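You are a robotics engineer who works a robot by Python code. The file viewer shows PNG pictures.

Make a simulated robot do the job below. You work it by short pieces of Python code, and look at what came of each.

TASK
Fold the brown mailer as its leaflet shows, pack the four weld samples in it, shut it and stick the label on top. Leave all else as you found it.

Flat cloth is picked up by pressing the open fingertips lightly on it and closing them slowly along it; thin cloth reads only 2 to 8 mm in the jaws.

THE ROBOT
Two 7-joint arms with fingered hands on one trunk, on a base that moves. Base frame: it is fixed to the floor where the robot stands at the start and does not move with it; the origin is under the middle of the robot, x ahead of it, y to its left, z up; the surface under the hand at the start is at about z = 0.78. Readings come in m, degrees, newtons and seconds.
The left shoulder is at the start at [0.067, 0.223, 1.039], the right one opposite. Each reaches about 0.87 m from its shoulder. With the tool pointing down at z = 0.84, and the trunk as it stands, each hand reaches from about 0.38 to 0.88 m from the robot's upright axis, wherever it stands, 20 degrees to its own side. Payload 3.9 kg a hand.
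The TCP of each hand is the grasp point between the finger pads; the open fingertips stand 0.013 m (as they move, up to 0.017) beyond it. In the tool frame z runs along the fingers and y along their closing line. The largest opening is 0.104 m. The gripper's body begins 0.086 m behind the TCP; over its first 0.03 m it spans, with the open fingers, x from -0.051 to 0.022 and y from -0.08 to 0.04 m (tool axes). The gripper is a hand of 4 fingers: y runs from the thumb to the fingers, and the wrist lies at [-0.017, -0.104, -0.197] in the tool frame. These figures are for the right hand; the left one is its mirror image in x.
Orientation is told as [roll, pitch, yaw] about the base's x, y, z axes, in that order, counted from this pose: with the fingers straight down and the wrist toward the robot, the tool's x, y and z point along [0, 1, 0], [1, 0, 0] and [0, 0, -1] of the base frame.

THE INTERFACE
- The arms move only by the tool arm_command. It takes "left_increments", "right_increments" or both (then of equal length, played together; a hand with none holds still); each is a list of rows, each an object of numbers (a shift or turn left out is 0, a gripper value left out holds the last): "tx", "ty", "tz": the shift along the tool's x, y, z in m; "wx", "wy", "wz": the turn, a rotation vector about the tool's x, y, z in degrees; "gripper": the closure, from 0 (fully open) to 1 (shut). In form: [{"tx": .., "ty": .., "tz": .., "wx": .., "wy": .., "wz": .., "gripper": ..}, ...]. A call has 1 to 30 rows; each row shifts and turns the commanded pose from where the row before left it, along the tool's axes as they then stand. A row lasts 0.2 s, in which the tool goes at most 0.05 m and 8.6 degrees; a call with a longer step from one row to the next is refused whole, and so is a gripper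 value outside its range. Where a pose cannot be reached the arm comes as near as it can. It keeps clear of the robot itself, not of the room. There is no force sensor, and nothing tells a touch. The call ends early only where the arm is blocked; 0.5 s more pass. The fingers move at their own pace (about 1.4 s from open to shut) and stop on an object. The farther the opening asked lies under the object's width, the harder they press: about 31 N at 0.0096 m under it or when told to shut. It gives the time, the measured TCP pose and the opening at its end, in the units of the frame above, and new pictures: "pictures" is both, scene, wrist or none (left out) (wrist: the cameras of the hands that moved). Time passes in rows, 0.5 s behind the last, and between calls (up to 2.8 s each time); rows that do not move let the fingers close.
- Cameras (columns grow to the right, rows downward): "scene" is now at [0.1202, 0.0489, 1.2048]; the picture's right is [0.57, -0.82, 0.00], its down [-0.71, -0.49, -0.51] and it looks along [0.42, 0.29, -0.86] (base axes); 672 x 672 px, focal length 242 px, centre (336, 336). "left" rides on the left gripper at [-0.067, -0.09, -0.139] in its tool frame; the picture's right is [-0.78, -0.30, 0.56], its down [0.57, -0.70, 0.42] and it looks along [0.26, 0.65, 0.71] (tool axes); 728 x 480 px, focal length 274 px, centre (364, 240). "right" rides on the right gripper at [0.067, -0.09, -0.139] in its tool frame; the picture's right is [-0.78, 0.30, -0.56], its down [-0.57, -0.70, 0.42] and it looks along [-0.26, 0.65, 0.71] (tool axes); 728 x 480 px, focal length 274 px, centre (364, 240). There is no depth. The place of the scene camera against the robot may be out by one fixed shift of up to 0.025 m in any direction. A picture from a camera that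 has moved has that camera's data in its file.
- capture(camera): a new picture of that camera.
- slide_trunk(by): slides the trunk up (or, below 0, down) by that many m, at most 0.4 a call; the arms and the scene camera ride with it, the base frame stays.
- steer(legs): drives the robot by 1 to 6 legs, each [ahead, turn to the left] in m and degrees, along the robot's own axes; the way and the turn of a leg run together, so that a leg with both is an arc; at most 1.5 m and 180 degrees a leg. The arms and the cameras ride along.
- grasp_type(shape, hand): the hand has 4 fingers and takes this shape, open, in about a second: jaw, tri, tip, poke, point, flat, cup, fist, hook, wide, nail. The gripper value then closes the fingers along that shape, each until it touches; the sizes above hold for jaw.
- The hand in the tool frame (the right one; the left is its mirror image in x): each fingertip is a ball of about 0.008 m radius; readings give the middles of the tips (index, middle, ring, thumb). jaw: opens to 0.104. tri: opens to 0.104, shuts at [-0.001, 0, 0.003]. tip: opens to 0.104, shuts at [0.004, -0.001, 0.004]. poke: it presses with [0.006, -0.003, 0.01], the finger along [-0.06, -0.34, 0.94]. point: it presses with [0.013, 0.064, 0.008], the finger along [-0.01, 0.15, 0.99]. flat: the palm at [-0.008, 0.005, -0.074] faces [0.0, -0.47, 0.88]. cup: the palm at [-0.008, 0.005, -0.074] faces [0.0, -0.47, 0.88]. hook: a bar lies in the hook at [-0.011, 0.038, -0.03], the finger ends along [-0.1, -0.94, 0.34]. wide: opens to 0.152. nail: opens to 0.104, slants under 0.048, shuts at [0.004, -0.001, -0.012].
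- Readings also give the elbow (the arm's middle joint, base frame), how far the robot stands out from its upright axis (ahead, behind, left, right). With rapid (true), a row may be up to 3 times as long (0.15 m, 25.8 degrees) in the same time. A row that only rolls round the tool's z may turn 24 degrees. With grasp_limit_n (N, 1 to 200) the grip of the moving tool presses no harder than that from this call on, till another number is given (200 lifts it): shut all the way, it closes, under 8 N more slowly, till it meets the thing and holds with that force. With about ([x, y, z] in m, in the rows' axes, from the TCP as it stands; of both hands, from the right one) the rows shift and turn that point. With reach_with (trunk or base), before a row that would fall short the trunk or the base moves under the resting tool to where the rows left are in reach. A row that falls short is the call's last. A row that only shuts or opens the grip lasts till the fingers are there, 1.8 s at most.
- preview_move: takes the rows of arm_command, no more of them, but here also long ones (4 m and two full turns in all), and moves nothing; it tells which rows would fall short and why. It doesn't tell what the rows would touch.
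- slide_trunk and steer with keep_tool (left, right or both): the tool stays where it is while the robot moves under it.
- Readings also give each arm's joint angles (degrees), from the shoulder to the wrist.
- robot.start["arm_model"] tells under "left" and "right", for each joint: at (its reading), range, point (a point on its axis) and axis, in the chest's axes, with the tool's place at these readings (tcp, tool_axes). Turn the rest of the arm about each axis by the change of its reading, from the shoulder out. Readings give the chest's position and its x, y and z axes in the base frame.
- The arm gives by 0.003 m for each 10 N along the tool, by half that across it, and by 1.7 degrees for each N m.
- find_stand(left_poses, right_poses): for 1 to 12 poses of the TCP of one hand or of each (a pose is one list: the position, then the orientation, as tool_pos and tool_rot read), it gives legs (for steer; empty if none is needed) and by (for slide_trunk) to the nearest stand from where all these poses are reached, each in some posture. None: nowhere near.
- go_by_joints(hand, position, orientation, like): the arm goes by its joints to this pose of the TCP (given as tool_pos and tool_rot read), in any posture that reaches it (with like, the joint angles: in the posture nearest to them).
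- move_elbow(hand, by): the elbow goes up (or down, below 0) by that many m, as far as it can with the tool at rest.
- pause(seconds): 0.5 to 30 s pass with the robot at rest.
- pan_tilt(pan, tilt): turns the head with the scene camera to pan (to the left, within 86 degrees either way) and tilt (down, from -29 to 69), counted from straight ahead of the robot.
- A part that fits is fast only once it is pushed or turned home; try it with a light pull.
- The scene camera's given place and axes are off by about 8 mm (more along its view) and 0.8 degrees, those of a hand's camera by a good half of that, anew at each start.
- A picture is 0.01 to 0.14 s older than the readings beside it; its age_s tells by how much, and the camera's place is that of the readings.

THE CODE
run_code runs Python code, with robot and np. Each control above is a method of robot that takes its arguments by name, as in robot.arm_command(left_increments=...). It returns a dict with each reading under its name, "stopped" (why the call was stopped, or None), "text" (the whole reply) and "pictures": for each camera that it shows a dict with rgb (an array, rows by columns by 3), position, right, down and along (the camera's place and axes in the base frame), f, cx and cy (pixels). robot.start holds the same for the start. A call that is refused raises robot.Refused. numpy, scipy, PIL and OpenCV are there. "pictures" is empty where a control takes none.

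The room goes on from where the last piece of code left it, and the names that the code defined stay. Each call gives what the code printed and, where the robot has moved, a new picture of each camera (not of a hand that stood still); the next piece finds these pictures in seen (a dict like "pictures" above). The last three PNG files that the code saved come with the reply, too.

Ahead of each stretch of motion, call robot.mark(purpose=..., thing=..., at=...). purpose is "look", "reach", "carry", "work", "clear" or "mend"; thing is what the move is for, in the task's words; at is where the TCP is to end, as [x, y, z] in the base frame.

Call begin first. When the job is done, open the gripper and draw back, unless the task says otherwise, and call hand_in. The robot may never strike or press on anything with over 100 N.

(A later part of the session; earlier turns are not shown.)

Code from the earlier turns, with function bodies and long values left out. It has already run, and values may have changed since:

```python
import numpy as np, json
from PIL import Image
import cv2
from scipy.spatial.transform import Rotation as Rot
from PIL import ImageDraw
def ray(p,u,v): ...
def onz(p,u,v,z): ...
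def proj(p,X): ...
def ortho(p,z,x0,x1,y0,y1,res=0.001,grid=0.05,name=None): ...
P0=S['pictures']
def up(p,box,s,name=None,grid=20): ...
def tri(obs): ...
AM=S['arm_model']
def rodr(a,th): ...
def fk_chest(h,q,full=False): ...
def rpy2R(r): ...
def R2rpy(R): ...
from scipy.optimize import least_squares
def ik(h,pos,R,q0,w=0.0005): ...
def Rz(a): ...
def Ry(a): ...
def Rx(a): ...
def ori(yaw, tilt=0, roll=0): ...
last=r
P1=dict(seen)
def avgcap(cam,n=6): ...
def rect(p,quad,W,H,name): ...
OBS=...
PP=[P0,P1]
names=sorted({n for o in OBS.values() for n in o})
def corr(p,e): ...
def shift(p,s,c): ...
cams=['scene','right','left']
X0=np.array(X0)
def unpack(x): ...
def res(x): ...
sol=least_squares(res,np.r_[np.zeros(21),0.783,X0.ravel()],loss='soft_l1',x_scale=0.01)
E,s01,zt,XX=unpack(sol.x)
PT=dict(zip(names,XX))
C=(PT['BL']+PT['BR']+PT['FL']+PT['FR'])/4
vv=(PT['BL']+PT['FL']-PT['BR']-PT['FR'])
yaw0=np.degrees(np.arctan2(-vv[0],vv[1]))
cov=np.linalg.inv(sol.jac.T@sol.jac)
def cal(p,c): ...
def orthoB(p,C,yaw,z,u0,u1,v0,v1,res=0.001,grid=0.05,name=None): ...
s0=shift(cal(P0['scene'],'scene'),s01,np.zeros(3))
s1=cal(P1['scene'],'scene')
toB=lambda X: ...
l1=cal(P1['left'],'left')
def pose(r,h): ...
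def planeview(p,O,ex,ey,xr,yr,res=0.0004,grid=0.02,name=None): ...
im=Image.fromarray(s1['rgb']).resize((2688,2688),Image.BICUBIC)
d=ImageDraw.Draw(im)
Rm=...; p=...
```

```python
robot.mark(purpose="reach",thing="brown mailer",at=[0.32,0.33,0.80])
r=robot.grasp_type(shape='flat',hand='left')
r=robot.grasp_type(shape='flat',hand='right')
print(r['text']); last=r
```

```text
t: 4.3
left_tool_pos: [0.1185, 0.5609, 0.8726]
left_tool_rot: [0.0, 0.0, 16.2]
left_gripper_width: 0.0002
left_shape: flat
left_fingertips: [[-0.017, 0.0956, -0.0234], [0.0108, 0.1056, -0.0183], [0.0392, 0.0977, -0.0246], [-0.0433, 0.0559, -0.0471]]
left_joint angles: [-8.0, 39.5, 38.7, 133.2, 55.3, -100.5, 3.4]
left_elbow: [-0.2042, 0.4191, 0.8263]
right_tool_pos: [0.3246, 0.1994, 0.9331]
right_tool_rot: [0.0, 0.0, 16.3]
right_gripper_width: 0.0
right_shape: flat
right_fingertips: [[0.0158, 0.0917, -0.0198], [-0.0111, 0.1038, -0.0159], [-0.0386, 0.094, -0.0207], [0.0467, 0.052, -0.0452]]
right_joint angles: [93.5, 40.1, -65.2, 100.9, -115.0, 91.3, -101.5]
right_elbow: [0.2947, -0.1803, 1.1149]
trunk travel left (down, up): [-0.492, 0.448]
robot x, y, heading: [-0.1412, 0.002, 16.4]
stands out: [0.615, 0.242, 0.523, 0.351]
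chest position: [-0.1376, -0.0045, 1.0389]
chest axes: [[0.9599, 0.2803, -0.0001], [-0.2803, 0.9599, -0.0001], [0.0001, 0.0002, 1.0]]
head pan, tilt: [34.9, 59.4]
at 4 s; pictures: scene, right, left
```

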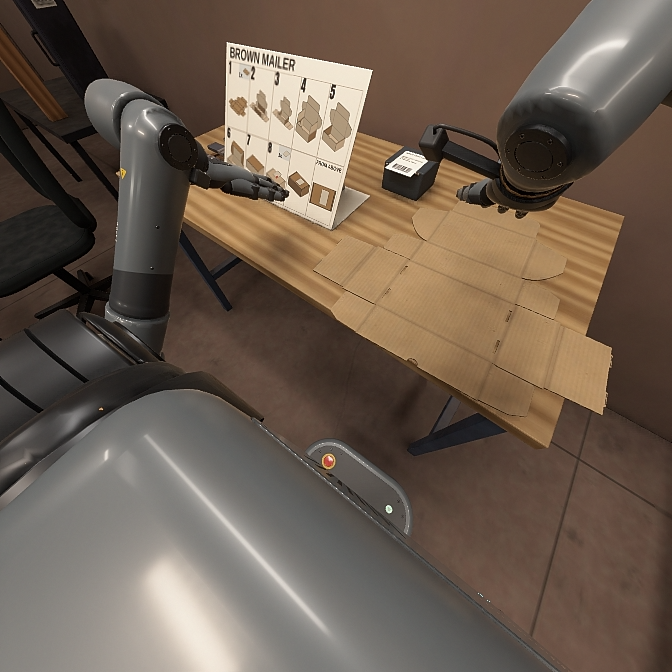

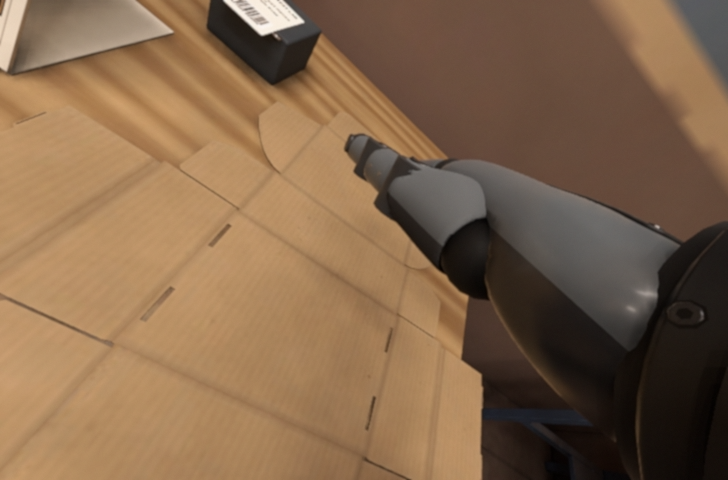

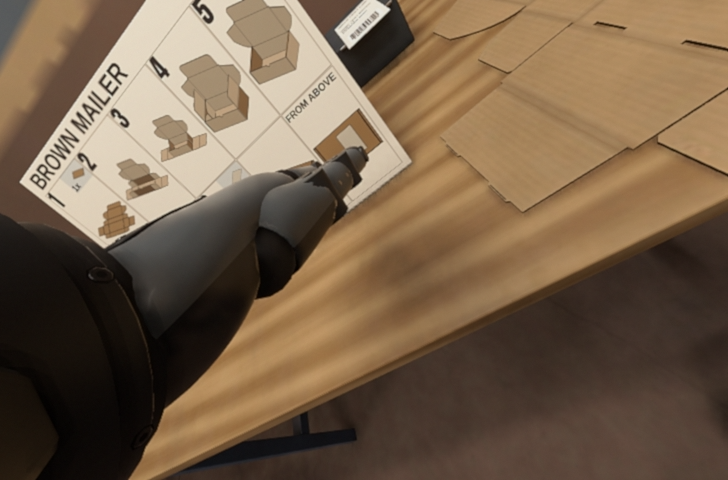

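```python
from scipy.spatial.transform import Slerp
CMD={h:pose(last,h) for h in('left','right')}
BOX={'C':np.array([C[0],C[1],zt]),'yaw':yaw0}
def W(u,v,z,B=None):
    B=B or BOX; return B['C']+Rz(B['yaw'])@np.array([u,v,z],float)
def Bc(X,B=None):
    B=B or BOX; return (np.asarray(X)-B['C'])@Rz(B['yaw'])
def O(yaw,tilt=0,roll=0,B=None):
    B=B or BOX; return ori(B['yaw']+yaw,tilt,roll)
def at(tip,R,off): return (np.asarray(tip)-R@np.asarray(off),R)
def mir(o): return np.array([-o[0],o[1],o[2]])
F_MID=np.array([-0.011,0.105,-0.0175]); F_IDX=np.array([0.0165,0.094,-0.022]); F_RING=np.array([-0.039,0.096,-0.023]); F_TH=np.array([0.045,0.054,-0.046])
def seg(a,b,n,off=None):
    off=np.zeros(3) if off is None else np.asarray(off)
    s=Slerp([0,1],Rot.from_matrix([a[1],b[1]])); ta=a[0]+a[1]@off; tb=b[0]+b[1]@off
    out=[]
    for i in range(1,n+1):
        R=s(i/n).as_matrix(); out.append((ta+(tb-ta)*i/n-R@off,R))
    return out
def ang(Ra,Rb): return np.degrees(np.linalg.norm(Rot.from_matrix(Ra.T@Rb).as_rotvec()))
def path(start,wps,v=0.035,w=7.5,off=None):
    out=[]; a=start
    for b in wps:
        vv=b[2] if len(b)>2 else v
        o=np.zeros(3) if off is None else np.asarray(off)
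        d=max(np.linalg.norm(b[0]-a[0]),np.linalg.norm(b[0]+b[1]@o-a[0]-a[1]@o))
        n=max(1,int(np.ceil(max(d/vv,ang(a[1],b[1])/w)-1e-6)))
        out+=seg(a,b,n,off); a=(b[0],b[1])
    return out
def spline(start,wps,n=None,v=0.04,w=8.0,off=None):
    # smooth curve through the waypoints, at an even pace
    from scipy.interpolate import PchipInterpolator
    from scipy.spatial.transform import RotationSpline
    o=np.zeros(3) if off is None else np.asarray(off)
    ps=[start]+list(wps); T=np.array([p[0]+p[1]@o for p in ps])
    s=np.r_[0,np.cumsum([max(np.linalg.norm(T[i+1]-T[i])/v,ang(ps[i][1],ps[i+1][1])/w,1e-3) for i in range(len(ps)-1)])]
    fp=PchipInterpolator(s,T); fr=Slerp(s,Rot.from_matrix([p[1] for p in ps]))
    ss=np.linspace(0,s[-1],400); TT=fp(ss); RR=fr(ss); PPs=TT-RR.apply(o)
    c=np.maximum.reduce([np.linalg.norm(np.diff(PPs,axis=0),axis=1)/v,np.linalg.norm(np.diff(TT,axis=0),axis=1)/v,np.degrees((RR[:-1].inv()*RR[1:]).magnitude())/w])
    c=np.r_[0,np.cumsum(c)]; n=max(n or 0,int(np.ceil(c[-1])))
    sk=np.clip(np.interp(np.arange(1,n+1)/n*c[-1],c,ss),0,s[-1])
    return [(fp(x)-fr(x).as_matrix()@o,fr(x).as_matrix()) for x in sk]
def rows(start,ps,grip=None):
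    out=[]; a=start
    for i,b in enumerate(ps):
        t=a[1].T@(b[0]-a[0]); wv=np.degrees(Rot.from_matrix(a[1].T@b[1]).as_rotvec())
        row=dict(tx=t[0],ty=t[1],tz=t[2],wx=wv[0],wy=wv[1],wz=wv[2])
        row={k:round(float(x),6) for k,x in row.items()}
        if grip is not None:
            g=grip[min(i,len(grip)-1)] if hasattr(grip,'__len__') else grip
            if g is not None: row['gripper']=float(g)
        out.append(row); a=b
    return out
def chest(r): return np.array(r['chest position']),np.array(r['chest axes']).T
def sim(h,ps,r=None,dchest=(0,0,0),q0=None,every=3):
    r=r or last; cp,cR=chest(r); cp=cp+cR@np.array(dchest); q=np.array(r[h+'_joint angles'] if q0 is None else q0,float)
    for i,p in enumerate(ps):
        q,e,er=ik(h,cR.T@(p[0]-cp),cR.T@p[1],q)
        if i%every==0 or i==len(ps)-1 or e>0.002:
            pts=fk_chest(h,q,True)[2]@cR.T+cp
            print(h,i,np.round(q),round(e,3),round(er,1),'elbow',np.round(Bc(pts[3]),2),'wrist',np.round(Bc(pts[5]),2))
    return q
B0=dict(BOX); B1={'C':W(-0.07,-0.155,0),'yaw':yaw0}
Lp=spline(CMD['left'],[at(W(0.012,0.04,0.035),O(-90,10),mir(F_MID))],off=mir(F_MID))
Lp+=path(Lp[-1],[at(W(0.012,0.04,0.008,B1),O(-90,10),mir(F_MID))])
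Rp=spline(CMD['right'],[at(W(0.195,-0.125,0.06,B1),O(85,28),F_MID),at(W(0.195,-0.118,-0.025,B1),O(85,28),F_MID)],off=F_MID)
sim('left',Lp,dchest=(0.085,0,0)); sim('right',Rp,dchest=(0.085,0,0));
```

```text
left 0 [-51.  50.  58. 144.  83. -72.   0.] 0.0 0.0 elbow [-0.54  0.38  0.17] wrist [-0.21  0.43  0.28]
left 3 [-47.  53.  51. 143.  94. -70. -18.] 0.0 0.0 elbow [-0.53  0.4   0.17] wrist [-0.18  0.42  0.25]
left 6 [-36.  61.  38. 139. 101. -70. -33.] 0.0 0.0 elbow [-0.47  0.42  0.17] wrist [-0.12  0.39  0.22]
left 9 [-13.  68.  12. 131. 106. -71. -45.] 0.0 0.0 elbow [-0.38  0.44  0.16] wrist [-0.04  0.33  0.19]
left 12 [  8.  61. -10. 128. 100. -73. -48.] 0.0 0.0 elbow [-0.3   0.42  0.12] wrist [0.   0.25 0.17]
left 15 [ 10.  55. -25. 138.  83. -67. -34.] 0.0 0.0 elbow [-0.29  0.4   0.09] wrist [-0.04  0.15  0.15]
left 16 [ 12.  52. -31. 140.  75. -66. -29.] 0.0 0.0 elbow [-0.28  0.38  0.08] wrist [-0.05  0.12  0.15]
right 0 [  90.   51.  -62.  122. -112.   93.  -95.] 0.0 0.0 elbow [-0.09 -0.4   0.34] wrist [-0.12 -0.06  0.35]
right 3 [  73.   89.  -56.  135. -104.   58. -127.] 0.0 0.0 elbow [-0.24 -0.53  0.34] wrist [-0.1  -0.22  0.32]
right 6 [   3.   94.   -1.  127.  -90.   40. -172.] 0.016 9.6 elbow [-0.33 -0.57  0.28] wrist [-0.08 -0.34  0.27]
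right 7 [  78.  111.  -90.  130.  -94.   18. -172.] 0.03 18.4 elbow [-0.34 -0.55  0.36] wrist [-0.09 -0.35  0.24]
right 8 [ 126.  105. -147.  124. -104.    4. -172.] 0.047 24.6 elbow [-0.31 -0.54  0.37] wrist [-0.08 -0.37  0.2 ]
right 9 [ 121.   87. -147.   97. -164.  -50. -104.] 0.009 3.2 elbow [-0.24 -0.51  0.41] wrist [ 0.03 -0.51  0.18]
right 12 [  93.   69. -131.   65. -160.  -77. -122.] 0.0 0.0 elbow [-0.15 -0.48  0.33] wrist [ 0.11 -0.55  0.11]
right 14 [  80.   60. -127.   55. -158.  -77. -127.] 0.0 0.0 elbow [-0.13 -0.46  0.28] wrist [ 0.11 -0.54  0.03]
at 4 s; pictures: none, as the robot has not moved
```

```python
rng=np.random.default_rng(0)
def sols(h,p,dchest=(0,0,0),n=40,r=None):
    r=r or last; cp,cR=chest(r); cp=cp+cR@np.array(dchest); rg=np.array(AM[h]['range'],float); out=[]
    for i in range(n):
        q0=rg[:,0]+(rg[:,1]-rg[:,0])*rng.uniform(.15,.85,7); q0[0]=rng.uniform(-20,70); q0[1]=rng.uniform(10,80); q0[2]=rng.uniform(-60,60)
        q,e,er=ik(h,cR.T@(p[0]-cp),cR.T@p[1],q0)
        if e<0.001 and er<0.5:
            pts=fk_chest(h,q,True)[2]@cR.T+cp
            out.append((np.minimum(q-rg[:,0],rg[:,1]-q).min(),np.round(q),np.round(Bc(pts[3],B1),2)))
    out.sort(key=lambda t:(t[1][5]>0,t[2][2]))
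    return out
for nm,p in [('under back',at(W(0.195,-0.118,-0.025,B1),O(85,28),F_MID)),('back over',at(W(0.10,-0.04,0.06,B1),O(85,10),F_MID)),('under front',at(W(-0.17,-0.06,-0.025,B1),O(70,28),F_MID)),('side under',at(W(0,-0.27,-0.025,B1),O(90,25),F_MID)),('side pinch',(W(0,-0.12,0.04,B1),O(90,0)))]:
    print(nm)
    ss=sols('right',p,(0.085,0,0),24)
    for s in ss[::2]: print('   ',round(s[0]),s[1],s[2])
```

```text
under back
    14 [  22.   32.   11.   72.   93. -101.  -83.] [-0.16 -0.27  0.05]
    29 [ 24.  51. -13.  70. 118. -86. -88.] [-0.16 -0.33  0.11]
    32 [ 30.  60. -30.  69. 132. -80. -93.] [-0.15 -0.35  0.15]
    0 [  77.   63. -119.   56. -164.  -76. -124.] [-0.07 -0.32  0.27]
    24 [ 25.  46. -17.  48. -64.  91.  72.] [-0.15 -0.31  0.09]
    25 [ 25.  47. -19.  48. -62.  90.  72.] [-0.15 -0.31  0.09]
    31 [ 29.  55. -38.  51. -44.  84.  68.] [-0.15 -0.34  0.12]
    33 [ 30.  57. -44.  52. -38.  82.  67.] [-0.15 -0.34  0.13]
    36 [ 34.  61. -55.  54. -30.  79.  64.] [-0.15 -0.35  0.15]
    38 [ 39.  64. -67.  56. -20.  77.  60.] [-0.14 -0.35  0.17]
    0 [ 82.  13. 142.  72. 110. 115.  20.] [ 0.01 -0.14  0.22]
back over
    0 [  11.   23.   16.  122.   80. -115.  -50.] [-0.21 -0.24  0.01]
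    23 [  6.  51.   6. 121.  99. -90. -50.] [-0.24 -0.35  0.09]
    24 [ 10.  81. -10. 120. 121. -66. -58.] [-0.24 -0.4   0.22]
    33 [  8.  61.  -5. 100. -74.  82. 109.] [-0.24 -0.37  0.12]
    42 [ 13.  79. -22. 102. -56.  67. 101.] [-0.23 -0.4   0.21]
    40 [ 21.  89. -37. 104. -45.  60.  95.] [-0.23 -0.41  0.25]
    40 [ 25.  91. -42. 104. -42.  59.  93.] [-0.23 -0.41  0.26]
    39 [ 27.  92. -45. 105. -41.  58.  92.] [-0.23 -0.41  0.27]
    39 [ 30.  93. -50. 105. -39.  57.  91.] [-0.22 -0.4   0.28]
    38 [ 39.  96. -61. 106. -35.  55.  88.] [-0.22 -0.4   0.29]
    5 [-44. 142.   5. 110.  20.  49.  49.] [-0.17 -0.32  0.43]
under front
    0 [ -56.   -1.   30.  144.   96. -103.  -89.] [-0.53 -0.1   0.08]
    0 [-60.   7.  27. 144.  99. -96. -90.] [-0.55 -0.13  0.1 ]
    1 [-65.  26.  17. 122. -72.  79.  67.] [-0.56 -0.21  0.15]
    0 [-66.  28.  16. 122. -71.  78.  66.] [-0.56 -0.22  0.16]
    0 [-66.  28.  16. 122. -71.  78.  66.] [-0.56 -0.22  0.16]
    3 [   8.  119. -101.  141.   23.   45.  -12.] [-0.3  -0.39  0.37]
    3 [-32. 121. -60. 141.  35.  48. -18.] [-0.27 -0.39  0.38]
    3 [-11. 119. -81. 141.  28.  46. -15.] [-0.29 -0.39  0.38]
    3 [-53. 127. -39. 141.  44.  52. -24.] [-0.24 -0.38  0.38]
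    3 [-21. 120. -71. 141.  31.  47. -16.] [-0.28 -0.39  0.38]
side under
    0 [  -4.   49.   24.   81.  109. -115.  -95.] [-0.29 -0.35  0.08]
    7 [  -7.   57.   16.   80.  118. -108.  -98.] [-0.3  -0.37  0.11]
    7 [  -7.   57.   16.   80.  118. -108.  -98.] [-0.3  -0.37  0.11]
    16 [  -1.   84.  -20.   76.  148.  -91. -115.] [-0.27 -0.41  0.22]
    0 [ -3.  50.  16.  59. -78. 115.  62.] [-0.28 -0.35  0.08]
    8 [ -5.  60.   2.  59. -63. 107.  59.] [-0.29 -0.37  0.12]
    15 [ -6.  69. -11.  61. -49. 100.  55.] [-0.29 -0.39  0.15]
    22 [ -1.  81. -33.  64. -31.  93.  48.] [-0.28 -0.41  0.2 ]
    23 [  1.  83. -39.  65. -27.  92.  46.] [-0.27 -0.41  0.21]
    25 [  9.  88. -53.  67. -19.  90.  42.] [-0.26 -0.41  0.23]
side pinch
    0 [   2.   31.   12.  140.   86. -115.  -41.] [-0.26 -0.28  0.02]
    4 [  -0.   44.   10.  140.   92. -103.  -41.] [-0.27 -0.33  0.06]
    4 [ -2.  56.   9. 140.  98. -93. -42.] [-0.28 -0.36  0.1 ]
    4 [ -3.  58.   9. 140.  99. -91. -42.] [-0.28 -0.37  0.11]
    4 [ -3.  63.   9. 140. 102. -87. -43.] [-0.28 -0.38  0.13]
    24 [ -1.  88.  -8. 120. -62.  67. 110.] [-0.27 -0.41  0.25]
    22 [  7. 102. -23. 122. -49.  56. 102.] [-0.26 -0.41  0.32]
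    23 [-33. 117.  11. 121. -33.  48.  89.] [-0.25 -0.38  0.38]
    0 [131. -20. 147. 142.  92. 102.   1.] [-0.08  0.08  0.38]
    10 [-18. 137. -12. 128.  -3.  41.  65.] [-0.23 -0.33  0.46]
at 4 s; pictures: none, as the robot has not moved
```

```python
adv=(0.075,0,0)
cp,cR=chest(last); cp2=cp+cR@np.array(adv)
wait=at(W(0.195,-0.135,0.075,B1),O(85,25),F_MID)
qw,e,er=ik('right',cR.T@(wait[0]-cp2),cR.T@wait[1],[35,65,-55,65,-30,75,70]); print(np.round(qw),e,er)
q0=np.array(last['right_joint angles'])
for s in np.linspace(0,1,9):
    p,Rt,pts,_=fk_chest('right',q0+(qw-q0)*s,True)
    f=lambda x:np.round(Bc(cR@x+cp2,B1),2)
    print(round(s,2),'tip',f(p+Rt@F_MID),'cam',f(p+Rt@np.array([.067,-.09,-.139])),'wrist',f(pts[5]),'elbow',f(pts[3]))
ps=[at(W(0.195,-0.122,-0.025,B1),O(85,28),F_MID),at(W(0.19,-0.11,0.03,B1),O(87,26,0),F_MID),at(W(0.10,-0.04,0.06,B1),O(85,10),F_MID),at(W(-0.175,-0.21,0.05,B1),O(85,20),F_MID),at(W(-0.175,-0.07,-0.025,B1),O(85,28),F_MID),at(W(-0.08,-0.07,0.06,B1),O(85,10),F_MID),at(W(0,-0.32,-0.025,B1),O(90,20),F_MID)]
sim('right',ps,dchest=adv,q0=qw,every=1);
```

```text
[ 40.  72. -53.  62. -29.  81.  74.] 4.659922921180263e-08 2.273624075247038e-05
0.0 tip [0.23 0.15 0.17] cam [0.04 0.23 0.3 ] wrist [0.02 0.15 0.35] elbow [-0.01 -0.19  0.34]
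0.12 tip [0.22 0.09 0.11] cam [0.12 0.19 0.3 ] wrist [0.07 0.11 0.34] elbow [-0.02 -0.22  0.31]
0.25 tip [0.19 0.03 0.06] cam [0.19 0.12 0.29] wrist [0.12 0.06 0.33] elbow [-0.03 -0.25  0.28]
0.38 tip [ 0.15 -0.    0.03] cam [0.25 0.02 0.25] wrist [ 0.16 -0.    0.3 ] elbow [-0.04 -0.27  0.26]
0.5 tip [ 0.11 -0.01  0.02] cam [ 0.26 -0.08  0.2 ] wrist [ 0.2  -0.07  0.27] elbow [-0.06 -0.3   0.24]
0.62 tip [ 0.1  -0.02  0.03] cam [ 0.24 -0.18  0.15] wrist [ 0.21 -0.15  0.24] elbow [-0.08 -0.32  0.23]
0.75 tip [ 0.11 -0.04  0.04] cam [ 0.19 -0.25  0.11] wrist [ 0.22 -0.23  0.21] elbow [-0.11 -0.34  0.21]
0.88 tip [ 0.15 -0.07  0.06] cam [ 0.14 -0.31  0.1 ] wrist [ 0.21 -0.32  0.17] elbow [-0.13 -0.36  0.21]
1.0 tip [ 0.19 -0.14  0.08] cam [ 0.1  -0.36  0.1 ] wrist [ 0.18 -0.4   0.15] elbow [-0.16 -0.37  0.2 ]
right 0 [ 36.  59. -57.  49. -29.  81.  63.] 0.0 0.0 elbow [-0.21 -0.5   0.15] wrist [ 0.11 -0.55  0.03]
right 1 [ 38.  66. -55.  60. -30.  79.  70.] 0.0 0.0 elbow [-0.22 -0.52  0.18] wrist [ 0.11 -0.53  0.1 ]
right 2 [ 21.  85. -34. 101. -49.  63.  97.] 0.0 0.0 elbow [-0.3  -0.56  0.23] wrist [ 0.02 -0.43  0.2 ]
right 3 [ 18. 135. -94. 118.  -2.  73.  17.] 0.0 0.0 elbow [-0.41 -0.5   0.44] wrist [-0.26 -0.62  0.15]
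right 4 [ 17. 115. -97. 130.   2.  50.  10.] 0.0 0.0 elbow [-0.38 -0.55  0.36] wrist [-0.26 -0.49  0.03]
right 5 [ 20. 137. -69. 139.  -5.  47.  45.] 0.0 0.0 elbow [-0.4  -0.49  0.45] wrist [-0.16 -0.46  0.2 ]
right 6 [ 28.  89. -79.  57. -14.  93.  36.] 0.0 0.0 elbow [-0.31 -0.56  0.25] wrist [-0.06 -0.73  0.07]
at 4 s; pictures: none, as the robot has not moved
```

```python
def report(r,hands=('left','right')):
    print('t',r['t'],'stopped',r['stopped'])
    known=('t:','left_','right_','trunk','robot x','stands','chest','head')
    for ln in r['text'].split('\n'):
        if not ln.startswith(known): print('  >>',ln)
    for h in hands:
        p,Rm=pose(r,h); tips=p+np.array(r[h+'_fingertips'])@Rm.T
        print(h,'err mm',np.round(Rz(-BOX['yaw'])@(p-CMD[h][0])*1000,1),'deg',round(ang(Rm,CMD[h][1]),1),'w',r[h+'_gripper_width'],'q',np.round(r[h+'_joint angles']))
        print('   tips(box mm)',np.round(Bc(tips)*1000).astype(int).tolist(),'tool',np.round(np.array(r[h+'_fingertips'])*1000,1).tolist())
wait=at(W(0.18,-0.14,0.16,B1),O(85,18),F_MID)
robot.mark(purpose="reach",thing="back wall of the brown mailer",at=wait[0].tolist())
r=robot.steer(legs=[[0.075,0]]); last=r
CMD={h:pose(last,h) for h in('left','right')}
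cp,cR=chest(last)
qw,e,er=ik('right',cR.T@(wait[0]-cp),cR.T@wait[1],[40,72,-53,62,-29,81,74]); print(np.round(qw),e,er)
r=robot.go_by_joints(hand='right',position=wait[0].tolist(),orientation=R2rpy(wait[1]).tolist(),like=qw.tolist()); last=r
CMD['right']=wait
report(r); print(r['robot x, y, heading'],r['chest position'])
```

```text
[ 45.  83. -51.  72. -32.  83.  85.] 1.208534984281542e-07 4.3334859562369845e-05
t 9.9 stopped None
left err mm [ 0.3  0.  -0.1] deg 0.0 w 0.0002 q [  -8.   40.   39.  133.   56. -101.    4.]
   tips(box mm) [[57, 399, 115], [69, 426, 113], [62, 454, 119], [19, 372, 141]] tool [[-15.8, 93.3, -20.7], [10.8, 105.6, -18.3], [39.2, 97.7, -24.6], [-42.8, 55.7, -46.8]]
right err mm [-0.4  0.1  0.7] deg 0.0 w 0.0 q [ 46.  84. -52.  72. -31.  83.  85.]
   tips(box mm) [[81, -306, 159], [109, -296, 162], [137, -306, 165], [52, -346, 173]] tool [[16.1, 92.1, -20.3], [-10.4, 104.8, -19.3], [-39.3, 97.7, -24.2], [42.2, 56.1, -46.5]]
[-0.0693, 0.0159, 16.3] [-0.0648, 0.0185, 1.0374]
at 10 s; pictures: scene, right, left
```

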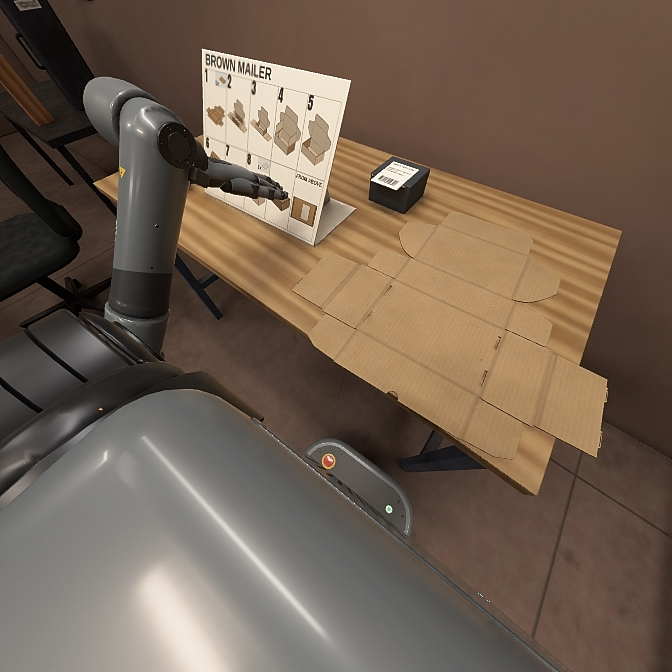

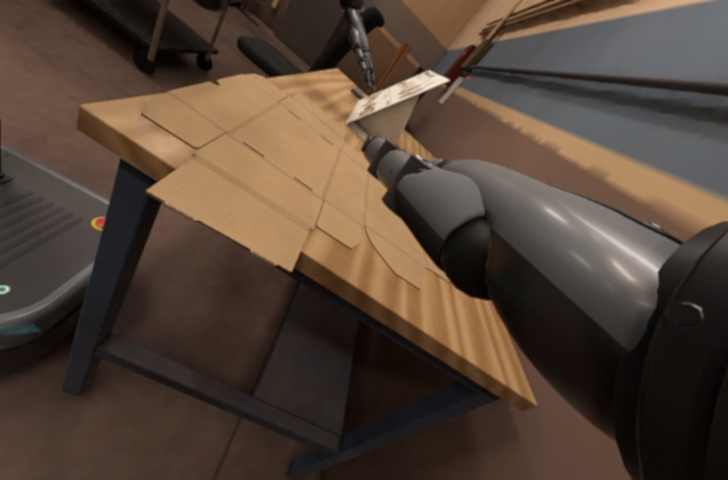

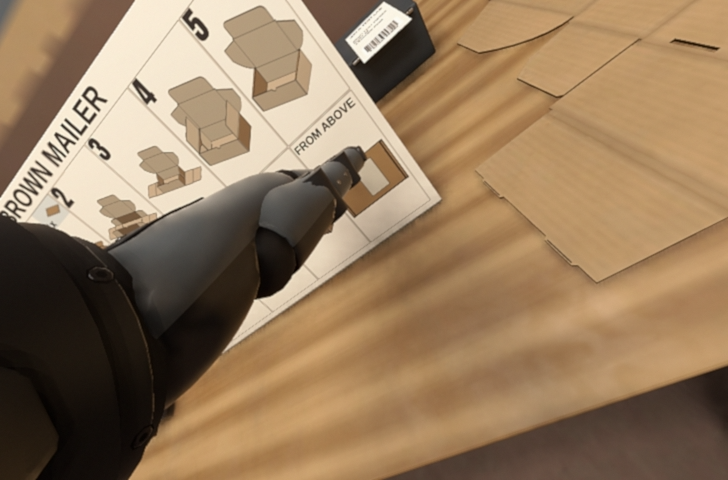

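```python
P2=dict(seen)
robot.mark(purpose="look",thing="brown mailer",at=CMD['right'][0].tolist())
r=robot.pan_tilt(pan=-8,tilt=55); last=r
P3={'scene':r['pictures']['scene']}
print({k:v for k,v in P3['scene'].items() if k!='rgb'})
def overlay(p,pts,box,s,name,lines=None,r=None):
    im=up(p,box,s,None,grid=20); d=ImageDraw.Draw(im)
    f=lambda X:((proj(p,X)+.5-np.array(box[:2]))*s)
    for n,X in pts.items():
        if (X-p['position'])@p['along']<=0: continue
        u,v=f(X); d.ellipse([u-3,v-3,u+3,v+3],outline=(255,0,0)); d.text((u+5,v-12),n,fill=(0,0,255))
    for L in (lines or []):
        L=np.array(L)
        if ((L-p['position'])@p['along']).min()>0.02: d.line([tuple(x) for x in f(L)],fill=(0,255,0),width=1)
    im.save(name)
overlay(cal(P3['scene'],'scene'),PT,(110,160,470,440),3.8,'a.png')
overlay(cal(P2['right'],'right'),PT,(60,50,460,300),3.4,'b.png')
overlay(cal(P2['left'],'left'),PT,(440,0,728,300),4,'c.png')
```

```text
{'position': array([0.0744, 0.0445, 1.21  ]), 'right': array([ 0.1436, -0.9896,  0.    ]), 'down': array([-0.8112, -0.1177, -0.5729]), 'along': array([ 0.5669,  0.0823, -0.8197]), 'f': 242.0, 'cx': 336.0, 'cy': 336.0, 'age_s': 0.044}
at 11 s; pictures: scene, a.png, b.png, c.png
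```

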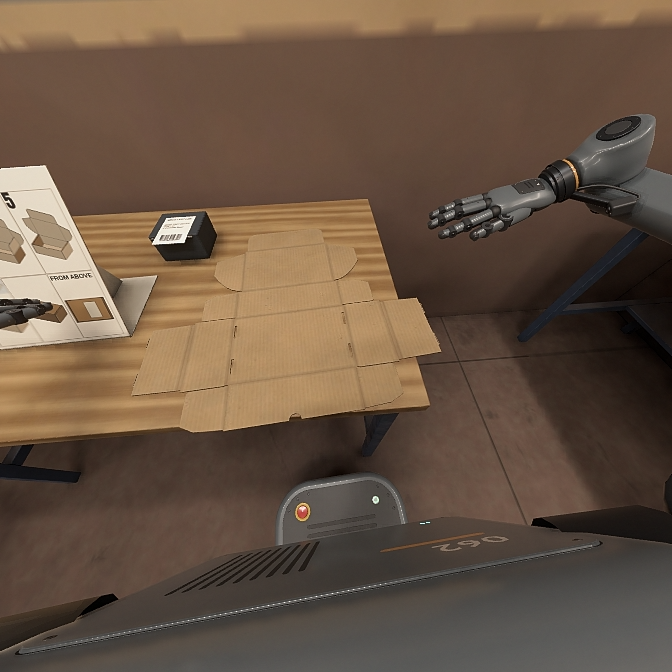

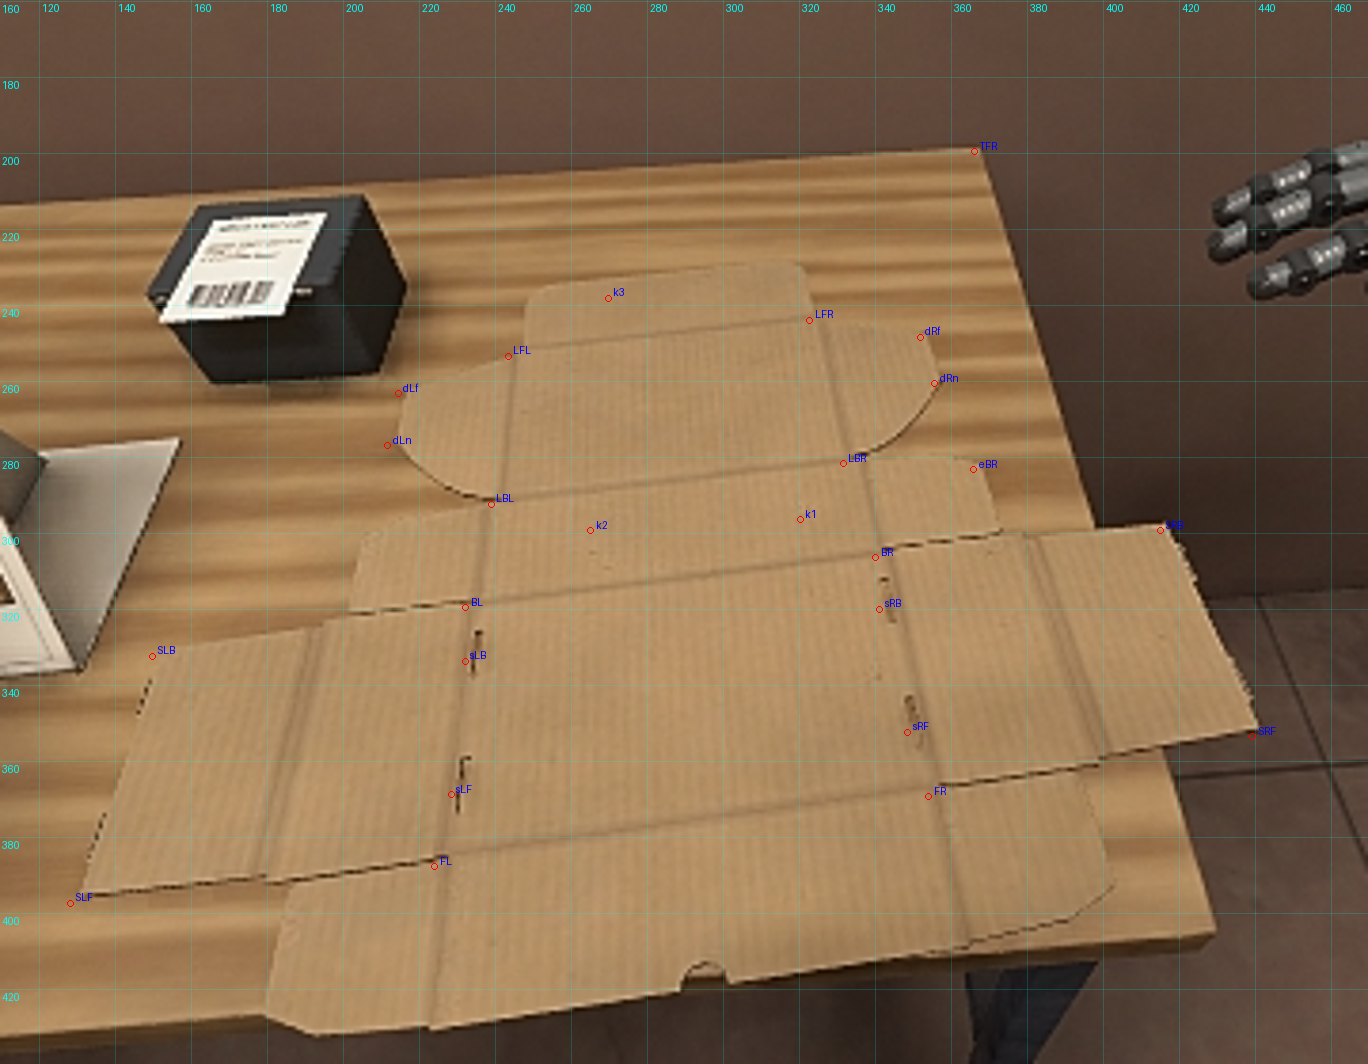

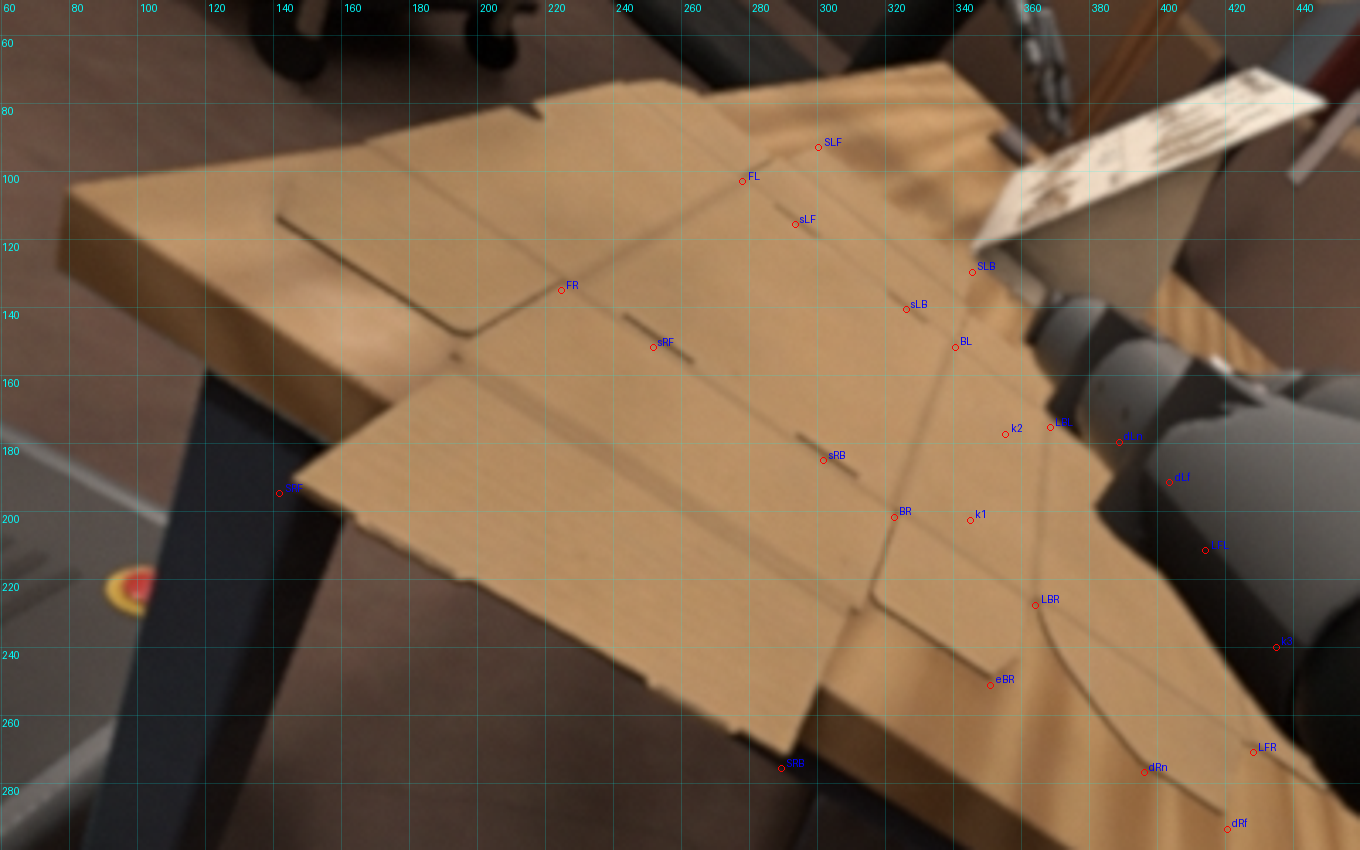

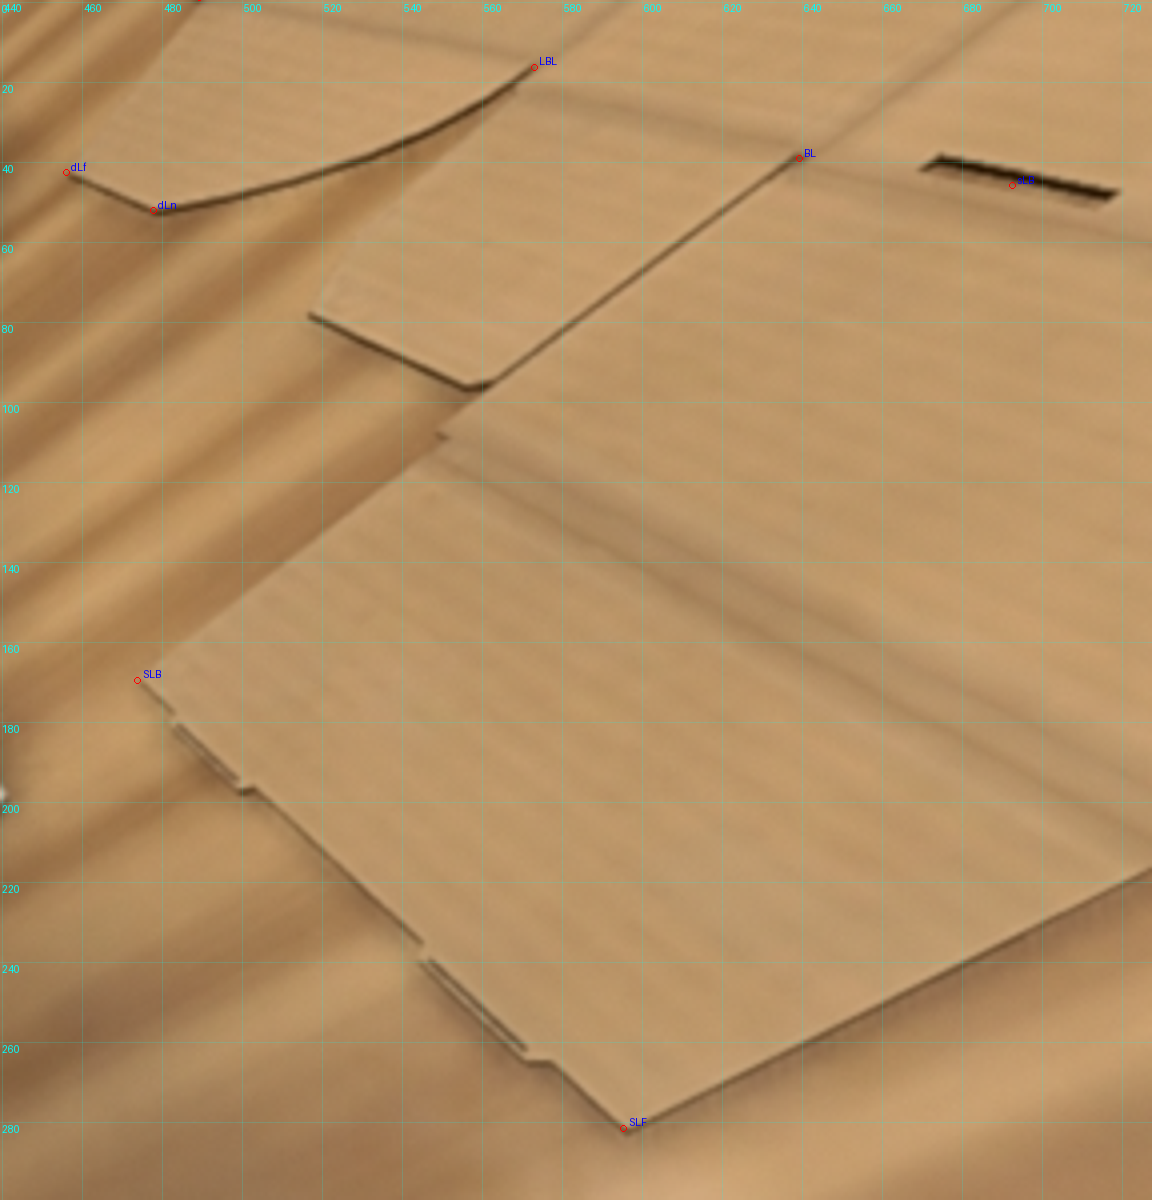

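```python
OBS[('scene',2)]=dict(BL=(234.2,317.7),BR=(342.1,303.7),FL=(227.4,384.8),FR=(356.1,366.1),LBL=(241.1,290.8),LBR=(333.2,279.5),SLF=(130.8,394.8),SRB=(416.1,297.4),SRF=(440.8,351.1),sLB=(234.8,331.3),sLF=(230.8,366.1),sRB=(343.2,317.4),sRF=(350.3,349.5),TFR=(367.7,198.4),dRn=(357.1,258.7),dLn=(214,275.3),TNR=(429.5,404.2))
OBS[('scene',1)]['TNR']=(548.1,446.9)
OBS[('right',2)]=dict(FR=(226.3,132.7),sRF=(253,148.9),sRB=(302.7,183.3),SRF=(145.1,190.4),SRB=(291.6,271.9),eBR=(351.6,248.9),dRn=(396.3,274.5),dRf=(419.5,288.3),sLF=(293.9,114.2),sLB=(326.3,139.5),TNR=(79.5,104.5))
OBS[('left',2)]=dict(LBL=(573.5,16),BL=(639.3,38),dLf=(456.5,42.8),dLn=(479,52),SLB=(474,169),SLF=(596.3,281.8),sLB=(694,45.3))
PP=[P0,P1,{'scene':P3['scene'],'right':P2['right'],'left':P2['left']}]
HEAD=[0,16.23,16.3]
PT['TNR']=W(-0.175,-0.237,-0.002)
names=sorted({n for o in OBS.values() for n in o}); X0=np.array([PT[n] for n in names])
def unpack(x): return {c:x[6*i:6*i+6] for i,c in enumerate(cams)},x[18:21],x[21:27].reshape(2,3),x[27],x[28:].reshape(-1,3)
def calx(p,c,E,sh,hd):
    q=corr(p,E[c])
    if c=='scene': q['position']=q['position']+Rz(hd)@sh
    return q
def res(x):
    E,sh,s,z,X=unpack(x); out=[]
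    for (c,i),o in OBS.items():
        p=calx(PP[i][c],c,E,sh,HEAD[i])
        if i<2: p=shift(p,s[i],np.zeros(3))
        idx=[names.index(n) for n in o]
        out.append(((proj(p,X[idx])-np.array(list(o.values())))/0.6).ravel())
    out.append(E['scene']/np.array([.005,.005,.008,.01,.01,.01])); out.append(sh/0.012)
    for c in('right','left'): out.append(E[c]/np.array([.003,.003,.004,.006,.006,.006]))
    out.append((s/np.array([.001,.001,.002])).ravel())
    zz=np.array([z-0.002 if n[0]=='T' else z for n in names])
    out.append((X[:,2]-zz)/0.001)
    return np.concatenate(out)
sol=least_squares(res,np.r_[np.zeros(27),0.78,X0.ravel()],loss='soft_l1',x_scale=0.01)
E,SH,s01,zt,XX=unpack(sol.x)
print({c:np.round(np.r_[e[:3]*1000,np.degrees(e[3:])],2).tolist() for c,e in E.items()},SH,s01,zt,sol.cost)
PT=dict(zip(names,XX))
C=(PT['BL']+PT['BR']+PT['FL']+PT['FR'])/4
vv=(PT['BL']+PT['FL']-PT['BR']-PT['FR']); yaw0=np.degrees(np.arctan2(-vv[0],vv[1]))
print(C,yaw0)
for n in names: print(n,np.round(Rz(-yaw0)@(PT[n]-C)*1000,1))
cov=np.linalg.inv(sol.jac.T@sol.jac); print('sd z',np.sqrt(cov[27,27]))
def cal(p,c,hd=None): return calx(p,c,E,SH,last['robot x, y, heading'][2] if hd is None else hd)
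s3=cal(P3['scene'],'scene')
p,Rm=pose(last,'right'); tips=p+np.array(last['right_fingertips'])@Rm.T
overlay(s3,{str(i):t for i,t in enumerate(tips)},(410,160,560,260),8,'a.png')
```

```text
{'scene': [-1.1, -2.77, 10.0, -0.63, -0.66, 0.54], 'right': [1.05, 1.44, 4.19, -0.24, 0.06, -0.23], 'left': [-1.5, 0.79, -5.41, -0.27, -0.34, 0.36]} [ 0.00440972  0.0091845  -0.00395626] [[-7.17048534e-04 -5.92157206e-05 -5.52907942e-04]
 [ 5.96533535e-04 -4.60837229e-04  2.38975034e-04]] 0.7809879301306292 41.36969033604239
[0.34312216 0.19538384 0.78085102] 16.728397035597848
BL [ 80.8 121.5   0.3]
BR [  81. -121.    0.]
FL [-8.080e+01  1.216e+02 -1.000e-01]
FR [ -81.  -122.1   -0.2]
LBL [164.2 113.2  -0.2]
LBR [ 164.3 -112.6    0. ]
LFL [315.7 112.4  -0.6]
LFR [ 3.207e+02 -1.088e+02 -3.000e-01]
SLB [ 72.6 293.7   1.2]
SLF [-73.5 292.6   0.5]
SRB [  73.9 -295.8    0.4]
SRF [ -73.9 -295.7    0. ]
TFR [ 543.9 -285.2   -1.8]
TNR [-171.9 -236.    -3.3]
dLf [2.850e+02 1.865e+02 2.000e-01]
dLn [2.306e+02 1.861e+02 2.000e-01]
dRf [ 285.1 -185.5    0.6]
dRn [ 232.9 -187.2   -0. ]
eBR [ 1.447e+02 -1.956e+02  1.000e-01]
k1 [118.8 -79.4   0.3]
k2 [130.5  49.9   0.2]
k3 [ 3.747e+02  4.070e+01 -2.000e-01]
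sLB [ 40.9 117.5   0.7]
sLF [-42.5 117.6   0.3]
sRB [  41.  -117.     0.5]
sRF [ -42.4 -118.     0.3]
sd z 0.0028100516597472738
at 11 s; pictures: a.png
```

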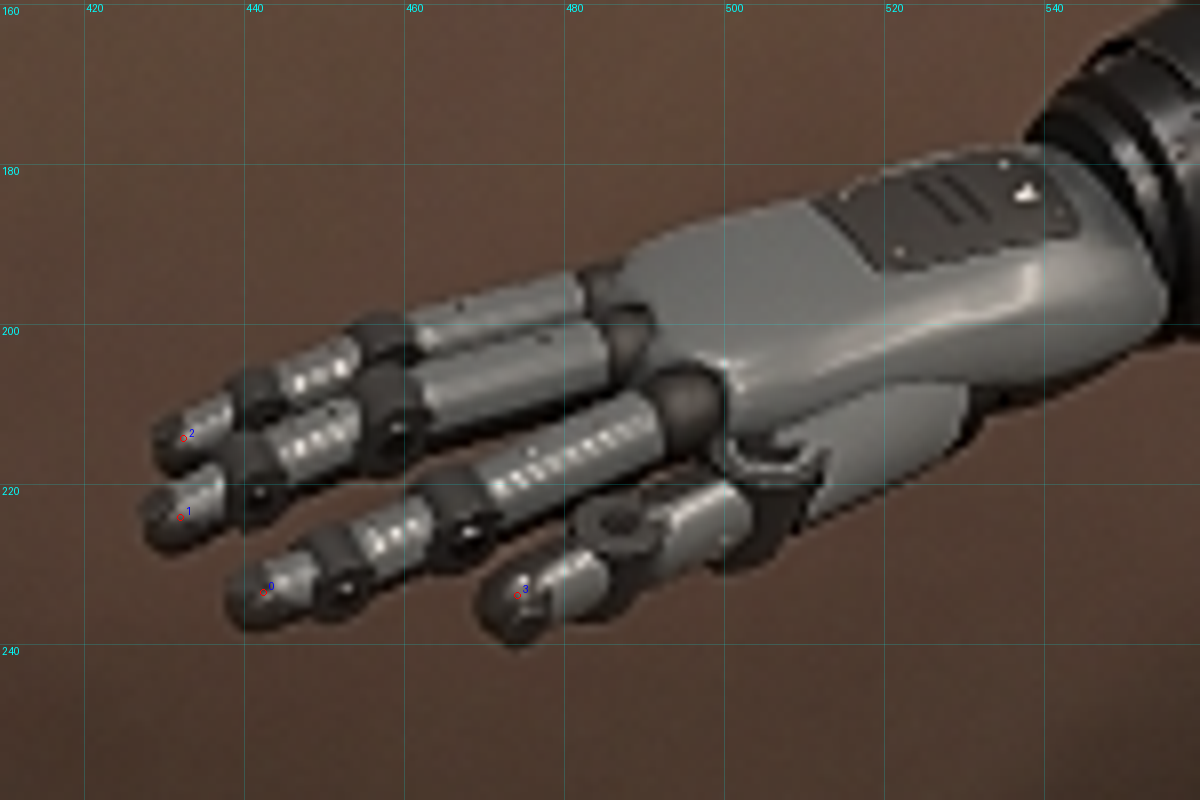

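```python
BOX={'C':np.array([C[0],C[1],zt]),'yaw':yaw0}; B0=dict(BOX); B1={'C':W(-0.07,-0.155,0),'yaw':yaw0}
def prep(L=None,R=None,gl=None,gr=None):
    n=max(len(L or []),len(R or [])); kw={}
    for h,ps,g in(('left',L,gl),('right',R,gr)):
        if ps:
            ps=list(ps)+[ps[-1]]*(n-len(ps)); kw[h+'_increments']=rows(CMD[h],ps,g)
    return n,kw
def preview(L=None,R=None):
    n,kw=prep(L,R)
    if n>30:
        k=int(np.ceil(n/30)); f=lambda ps:(list(ps)+[ps[-1]]*(n-len(ps)))[(n-1)%k::k] if ps else None
        n,kw=prep(f(L),f(R))
    r=robot.preview_move(**kw); print('rows',n,r['text'])
def move(L=None,R=None,gl=None,gr=None,**extra):
    global last
    n,kw=prep(L,R,gl,gr)
    for i in range(0,n,30):
        r=robot.arm_command(**{k:v[i:i+30] for k,v in kw.items()},**extra); last=r
        j=min(n,i+30)-1
        for h,ps in(('left',L),('right',R)):
            if ps: CMD[h]=ps[min(j,len(ps)-1)][:2]
        if r['stopped']:
            print('STOPPED',r['stopped'])
            for h,ps in(('left',L),('right',R)):
                if ps: CMD[h]=pose(r,h)
            break
    report(r); return r
LM=mir(F_MID)
Lp=spline(CMD['left'],[at(W(0.02,0.25,0.10),O(-40,5),LM),at(W(0.012,0.05,0.035),O(-88,10),LM),at(W(0.012,0.04,0.016),O(-90,10),LM)],off=LM)
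Lp+=path(Lp[-1],[at(W(0.012,0.04,0.005),O(-90,10),LM)],v=0.005)
Rp=spline(CMD['right'],[at(W(0.195,-0.128,0.04,B1),O(85,28),F_MID),at(W(0.195,-0.124,-0.026,B1),O(85,28),F_MID)],n=12,off=F_MID)
preview(Lp,Rp); sim('left',Lp);
```

```text
rows 15 every row is in reach
left fingertips at the last pose, as now bent (base frame): [[0.315, 0.241, 0.788], [0.345, 0.237, 0.788], [0.369, 0.254, 0.792], [0.279, 0.273, 0.807]]
right fingertips at the last pose, as now bent (base frame): [[0.519, -0.054, 0.751], [0.543, -0.037, 0.756], [0.573, -0.04, 0.757], [0.503, -0.103, 0.758]]
left 0 [  -9.   37.   41.  136.   61. -101.   -2.] 0.0 0.0 elbow [-0.39  0.36  0.04] wrist [-0.15  0.43  0.28]
left 3 [ -11.   33.   41.  141.   74. -103.  -17.] 0.0 0.0 elbow [-0.4   0.34  0.02] wrist [-0.16  0.41  0.27]
left 6 [  -8.   32.   33.  140.   83. -104.  -28.] 0.0 0.0 elbow [-0.39  0.34  0.02] wrist [-0.12  0.38  0.25]
left 9 [   1.   32.   15.  132.   84. -103.  -41.] 0.0 0.0 elbow [-0.33  0.33  0.02] wrist [-0.04  0.32  0.2 ]
left 12 [   7.   30.    4.  122.   83. -102.  -53.] 0.0 0.0 elbow [-0.3   0.32  0.01] wrist [0.02 0.28 0.15]
left 14 [   6.   30.    3.  121.   82. -101.  -54.] 0.0 0.0 elbow [-0.31  0.32  0.01] wrist [0.02 0.28 0.15]
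at 11 s; pictures: scene
```

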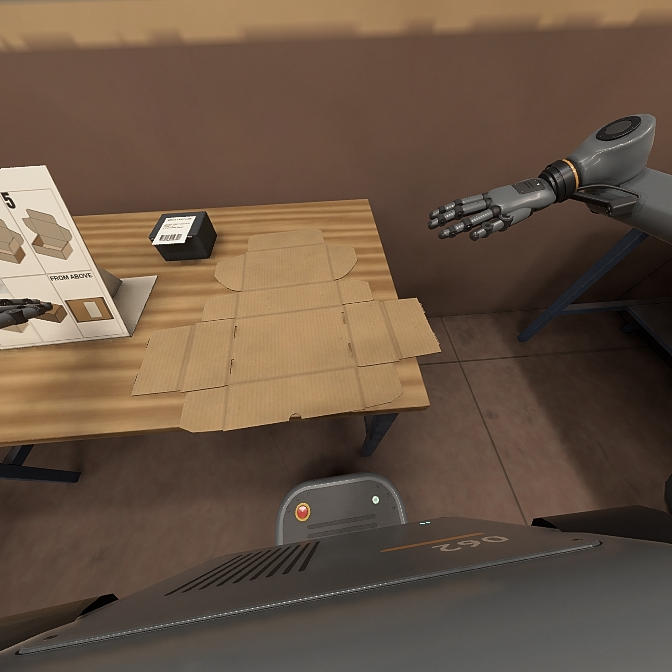

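```python
robot.mark(purpose="reach",thing="brown mailer",at=Lp[-1][0].tolist())
r=move(Lp,Rp); print(np.round(Bc(r['left_elbow']),3),np.round(Bc(r['right_elbow']),3),r['chest position'])
```

```text
t 14.8 stopped None
  >> left joints allow a turn about the tool's z of: [150.0, -150.0]
  >> right joints allow a turn about the tool's z of: [90.0, -250.0]
left err mm [ 0.6 -0.5  1.2] deg 0.5 w 0.0002 q [  6.  39.  -0. 121.  88. -94. -54.]
   tips(box mm) [[-14, 52, 8], [13, 39, 8], [41, 48, 12], [-41, 93, 27]] tool [[-15.8, 93.3, -20.7], [10.9, 105.8, -18.9], [39.2, 97.7, -24.6], [-42.8, 55.7, -46.8]]
right err mm [ 0.4  0.4 -0.7] deg 0.3 w 0.0 q [ 36.  60. -56.  50. -30.  81.  63.]
   tips(box mm) [[97, -289, -30], [124, -279, -25], [152, -290, -24], [67, -331, -24]] tool [[16.1, 92.1, -20.3], [-10.4, 104.8, -19.3], [-39.3, 97.7, -24.2], [42.2, 56.1, -46.5]]
[-0.31   0.348  0.04 ] [-0.214 -0.498  0.145] [-0.0652, 0.0175, 1.04]
at 15 s; pictures: scene, right, left
```

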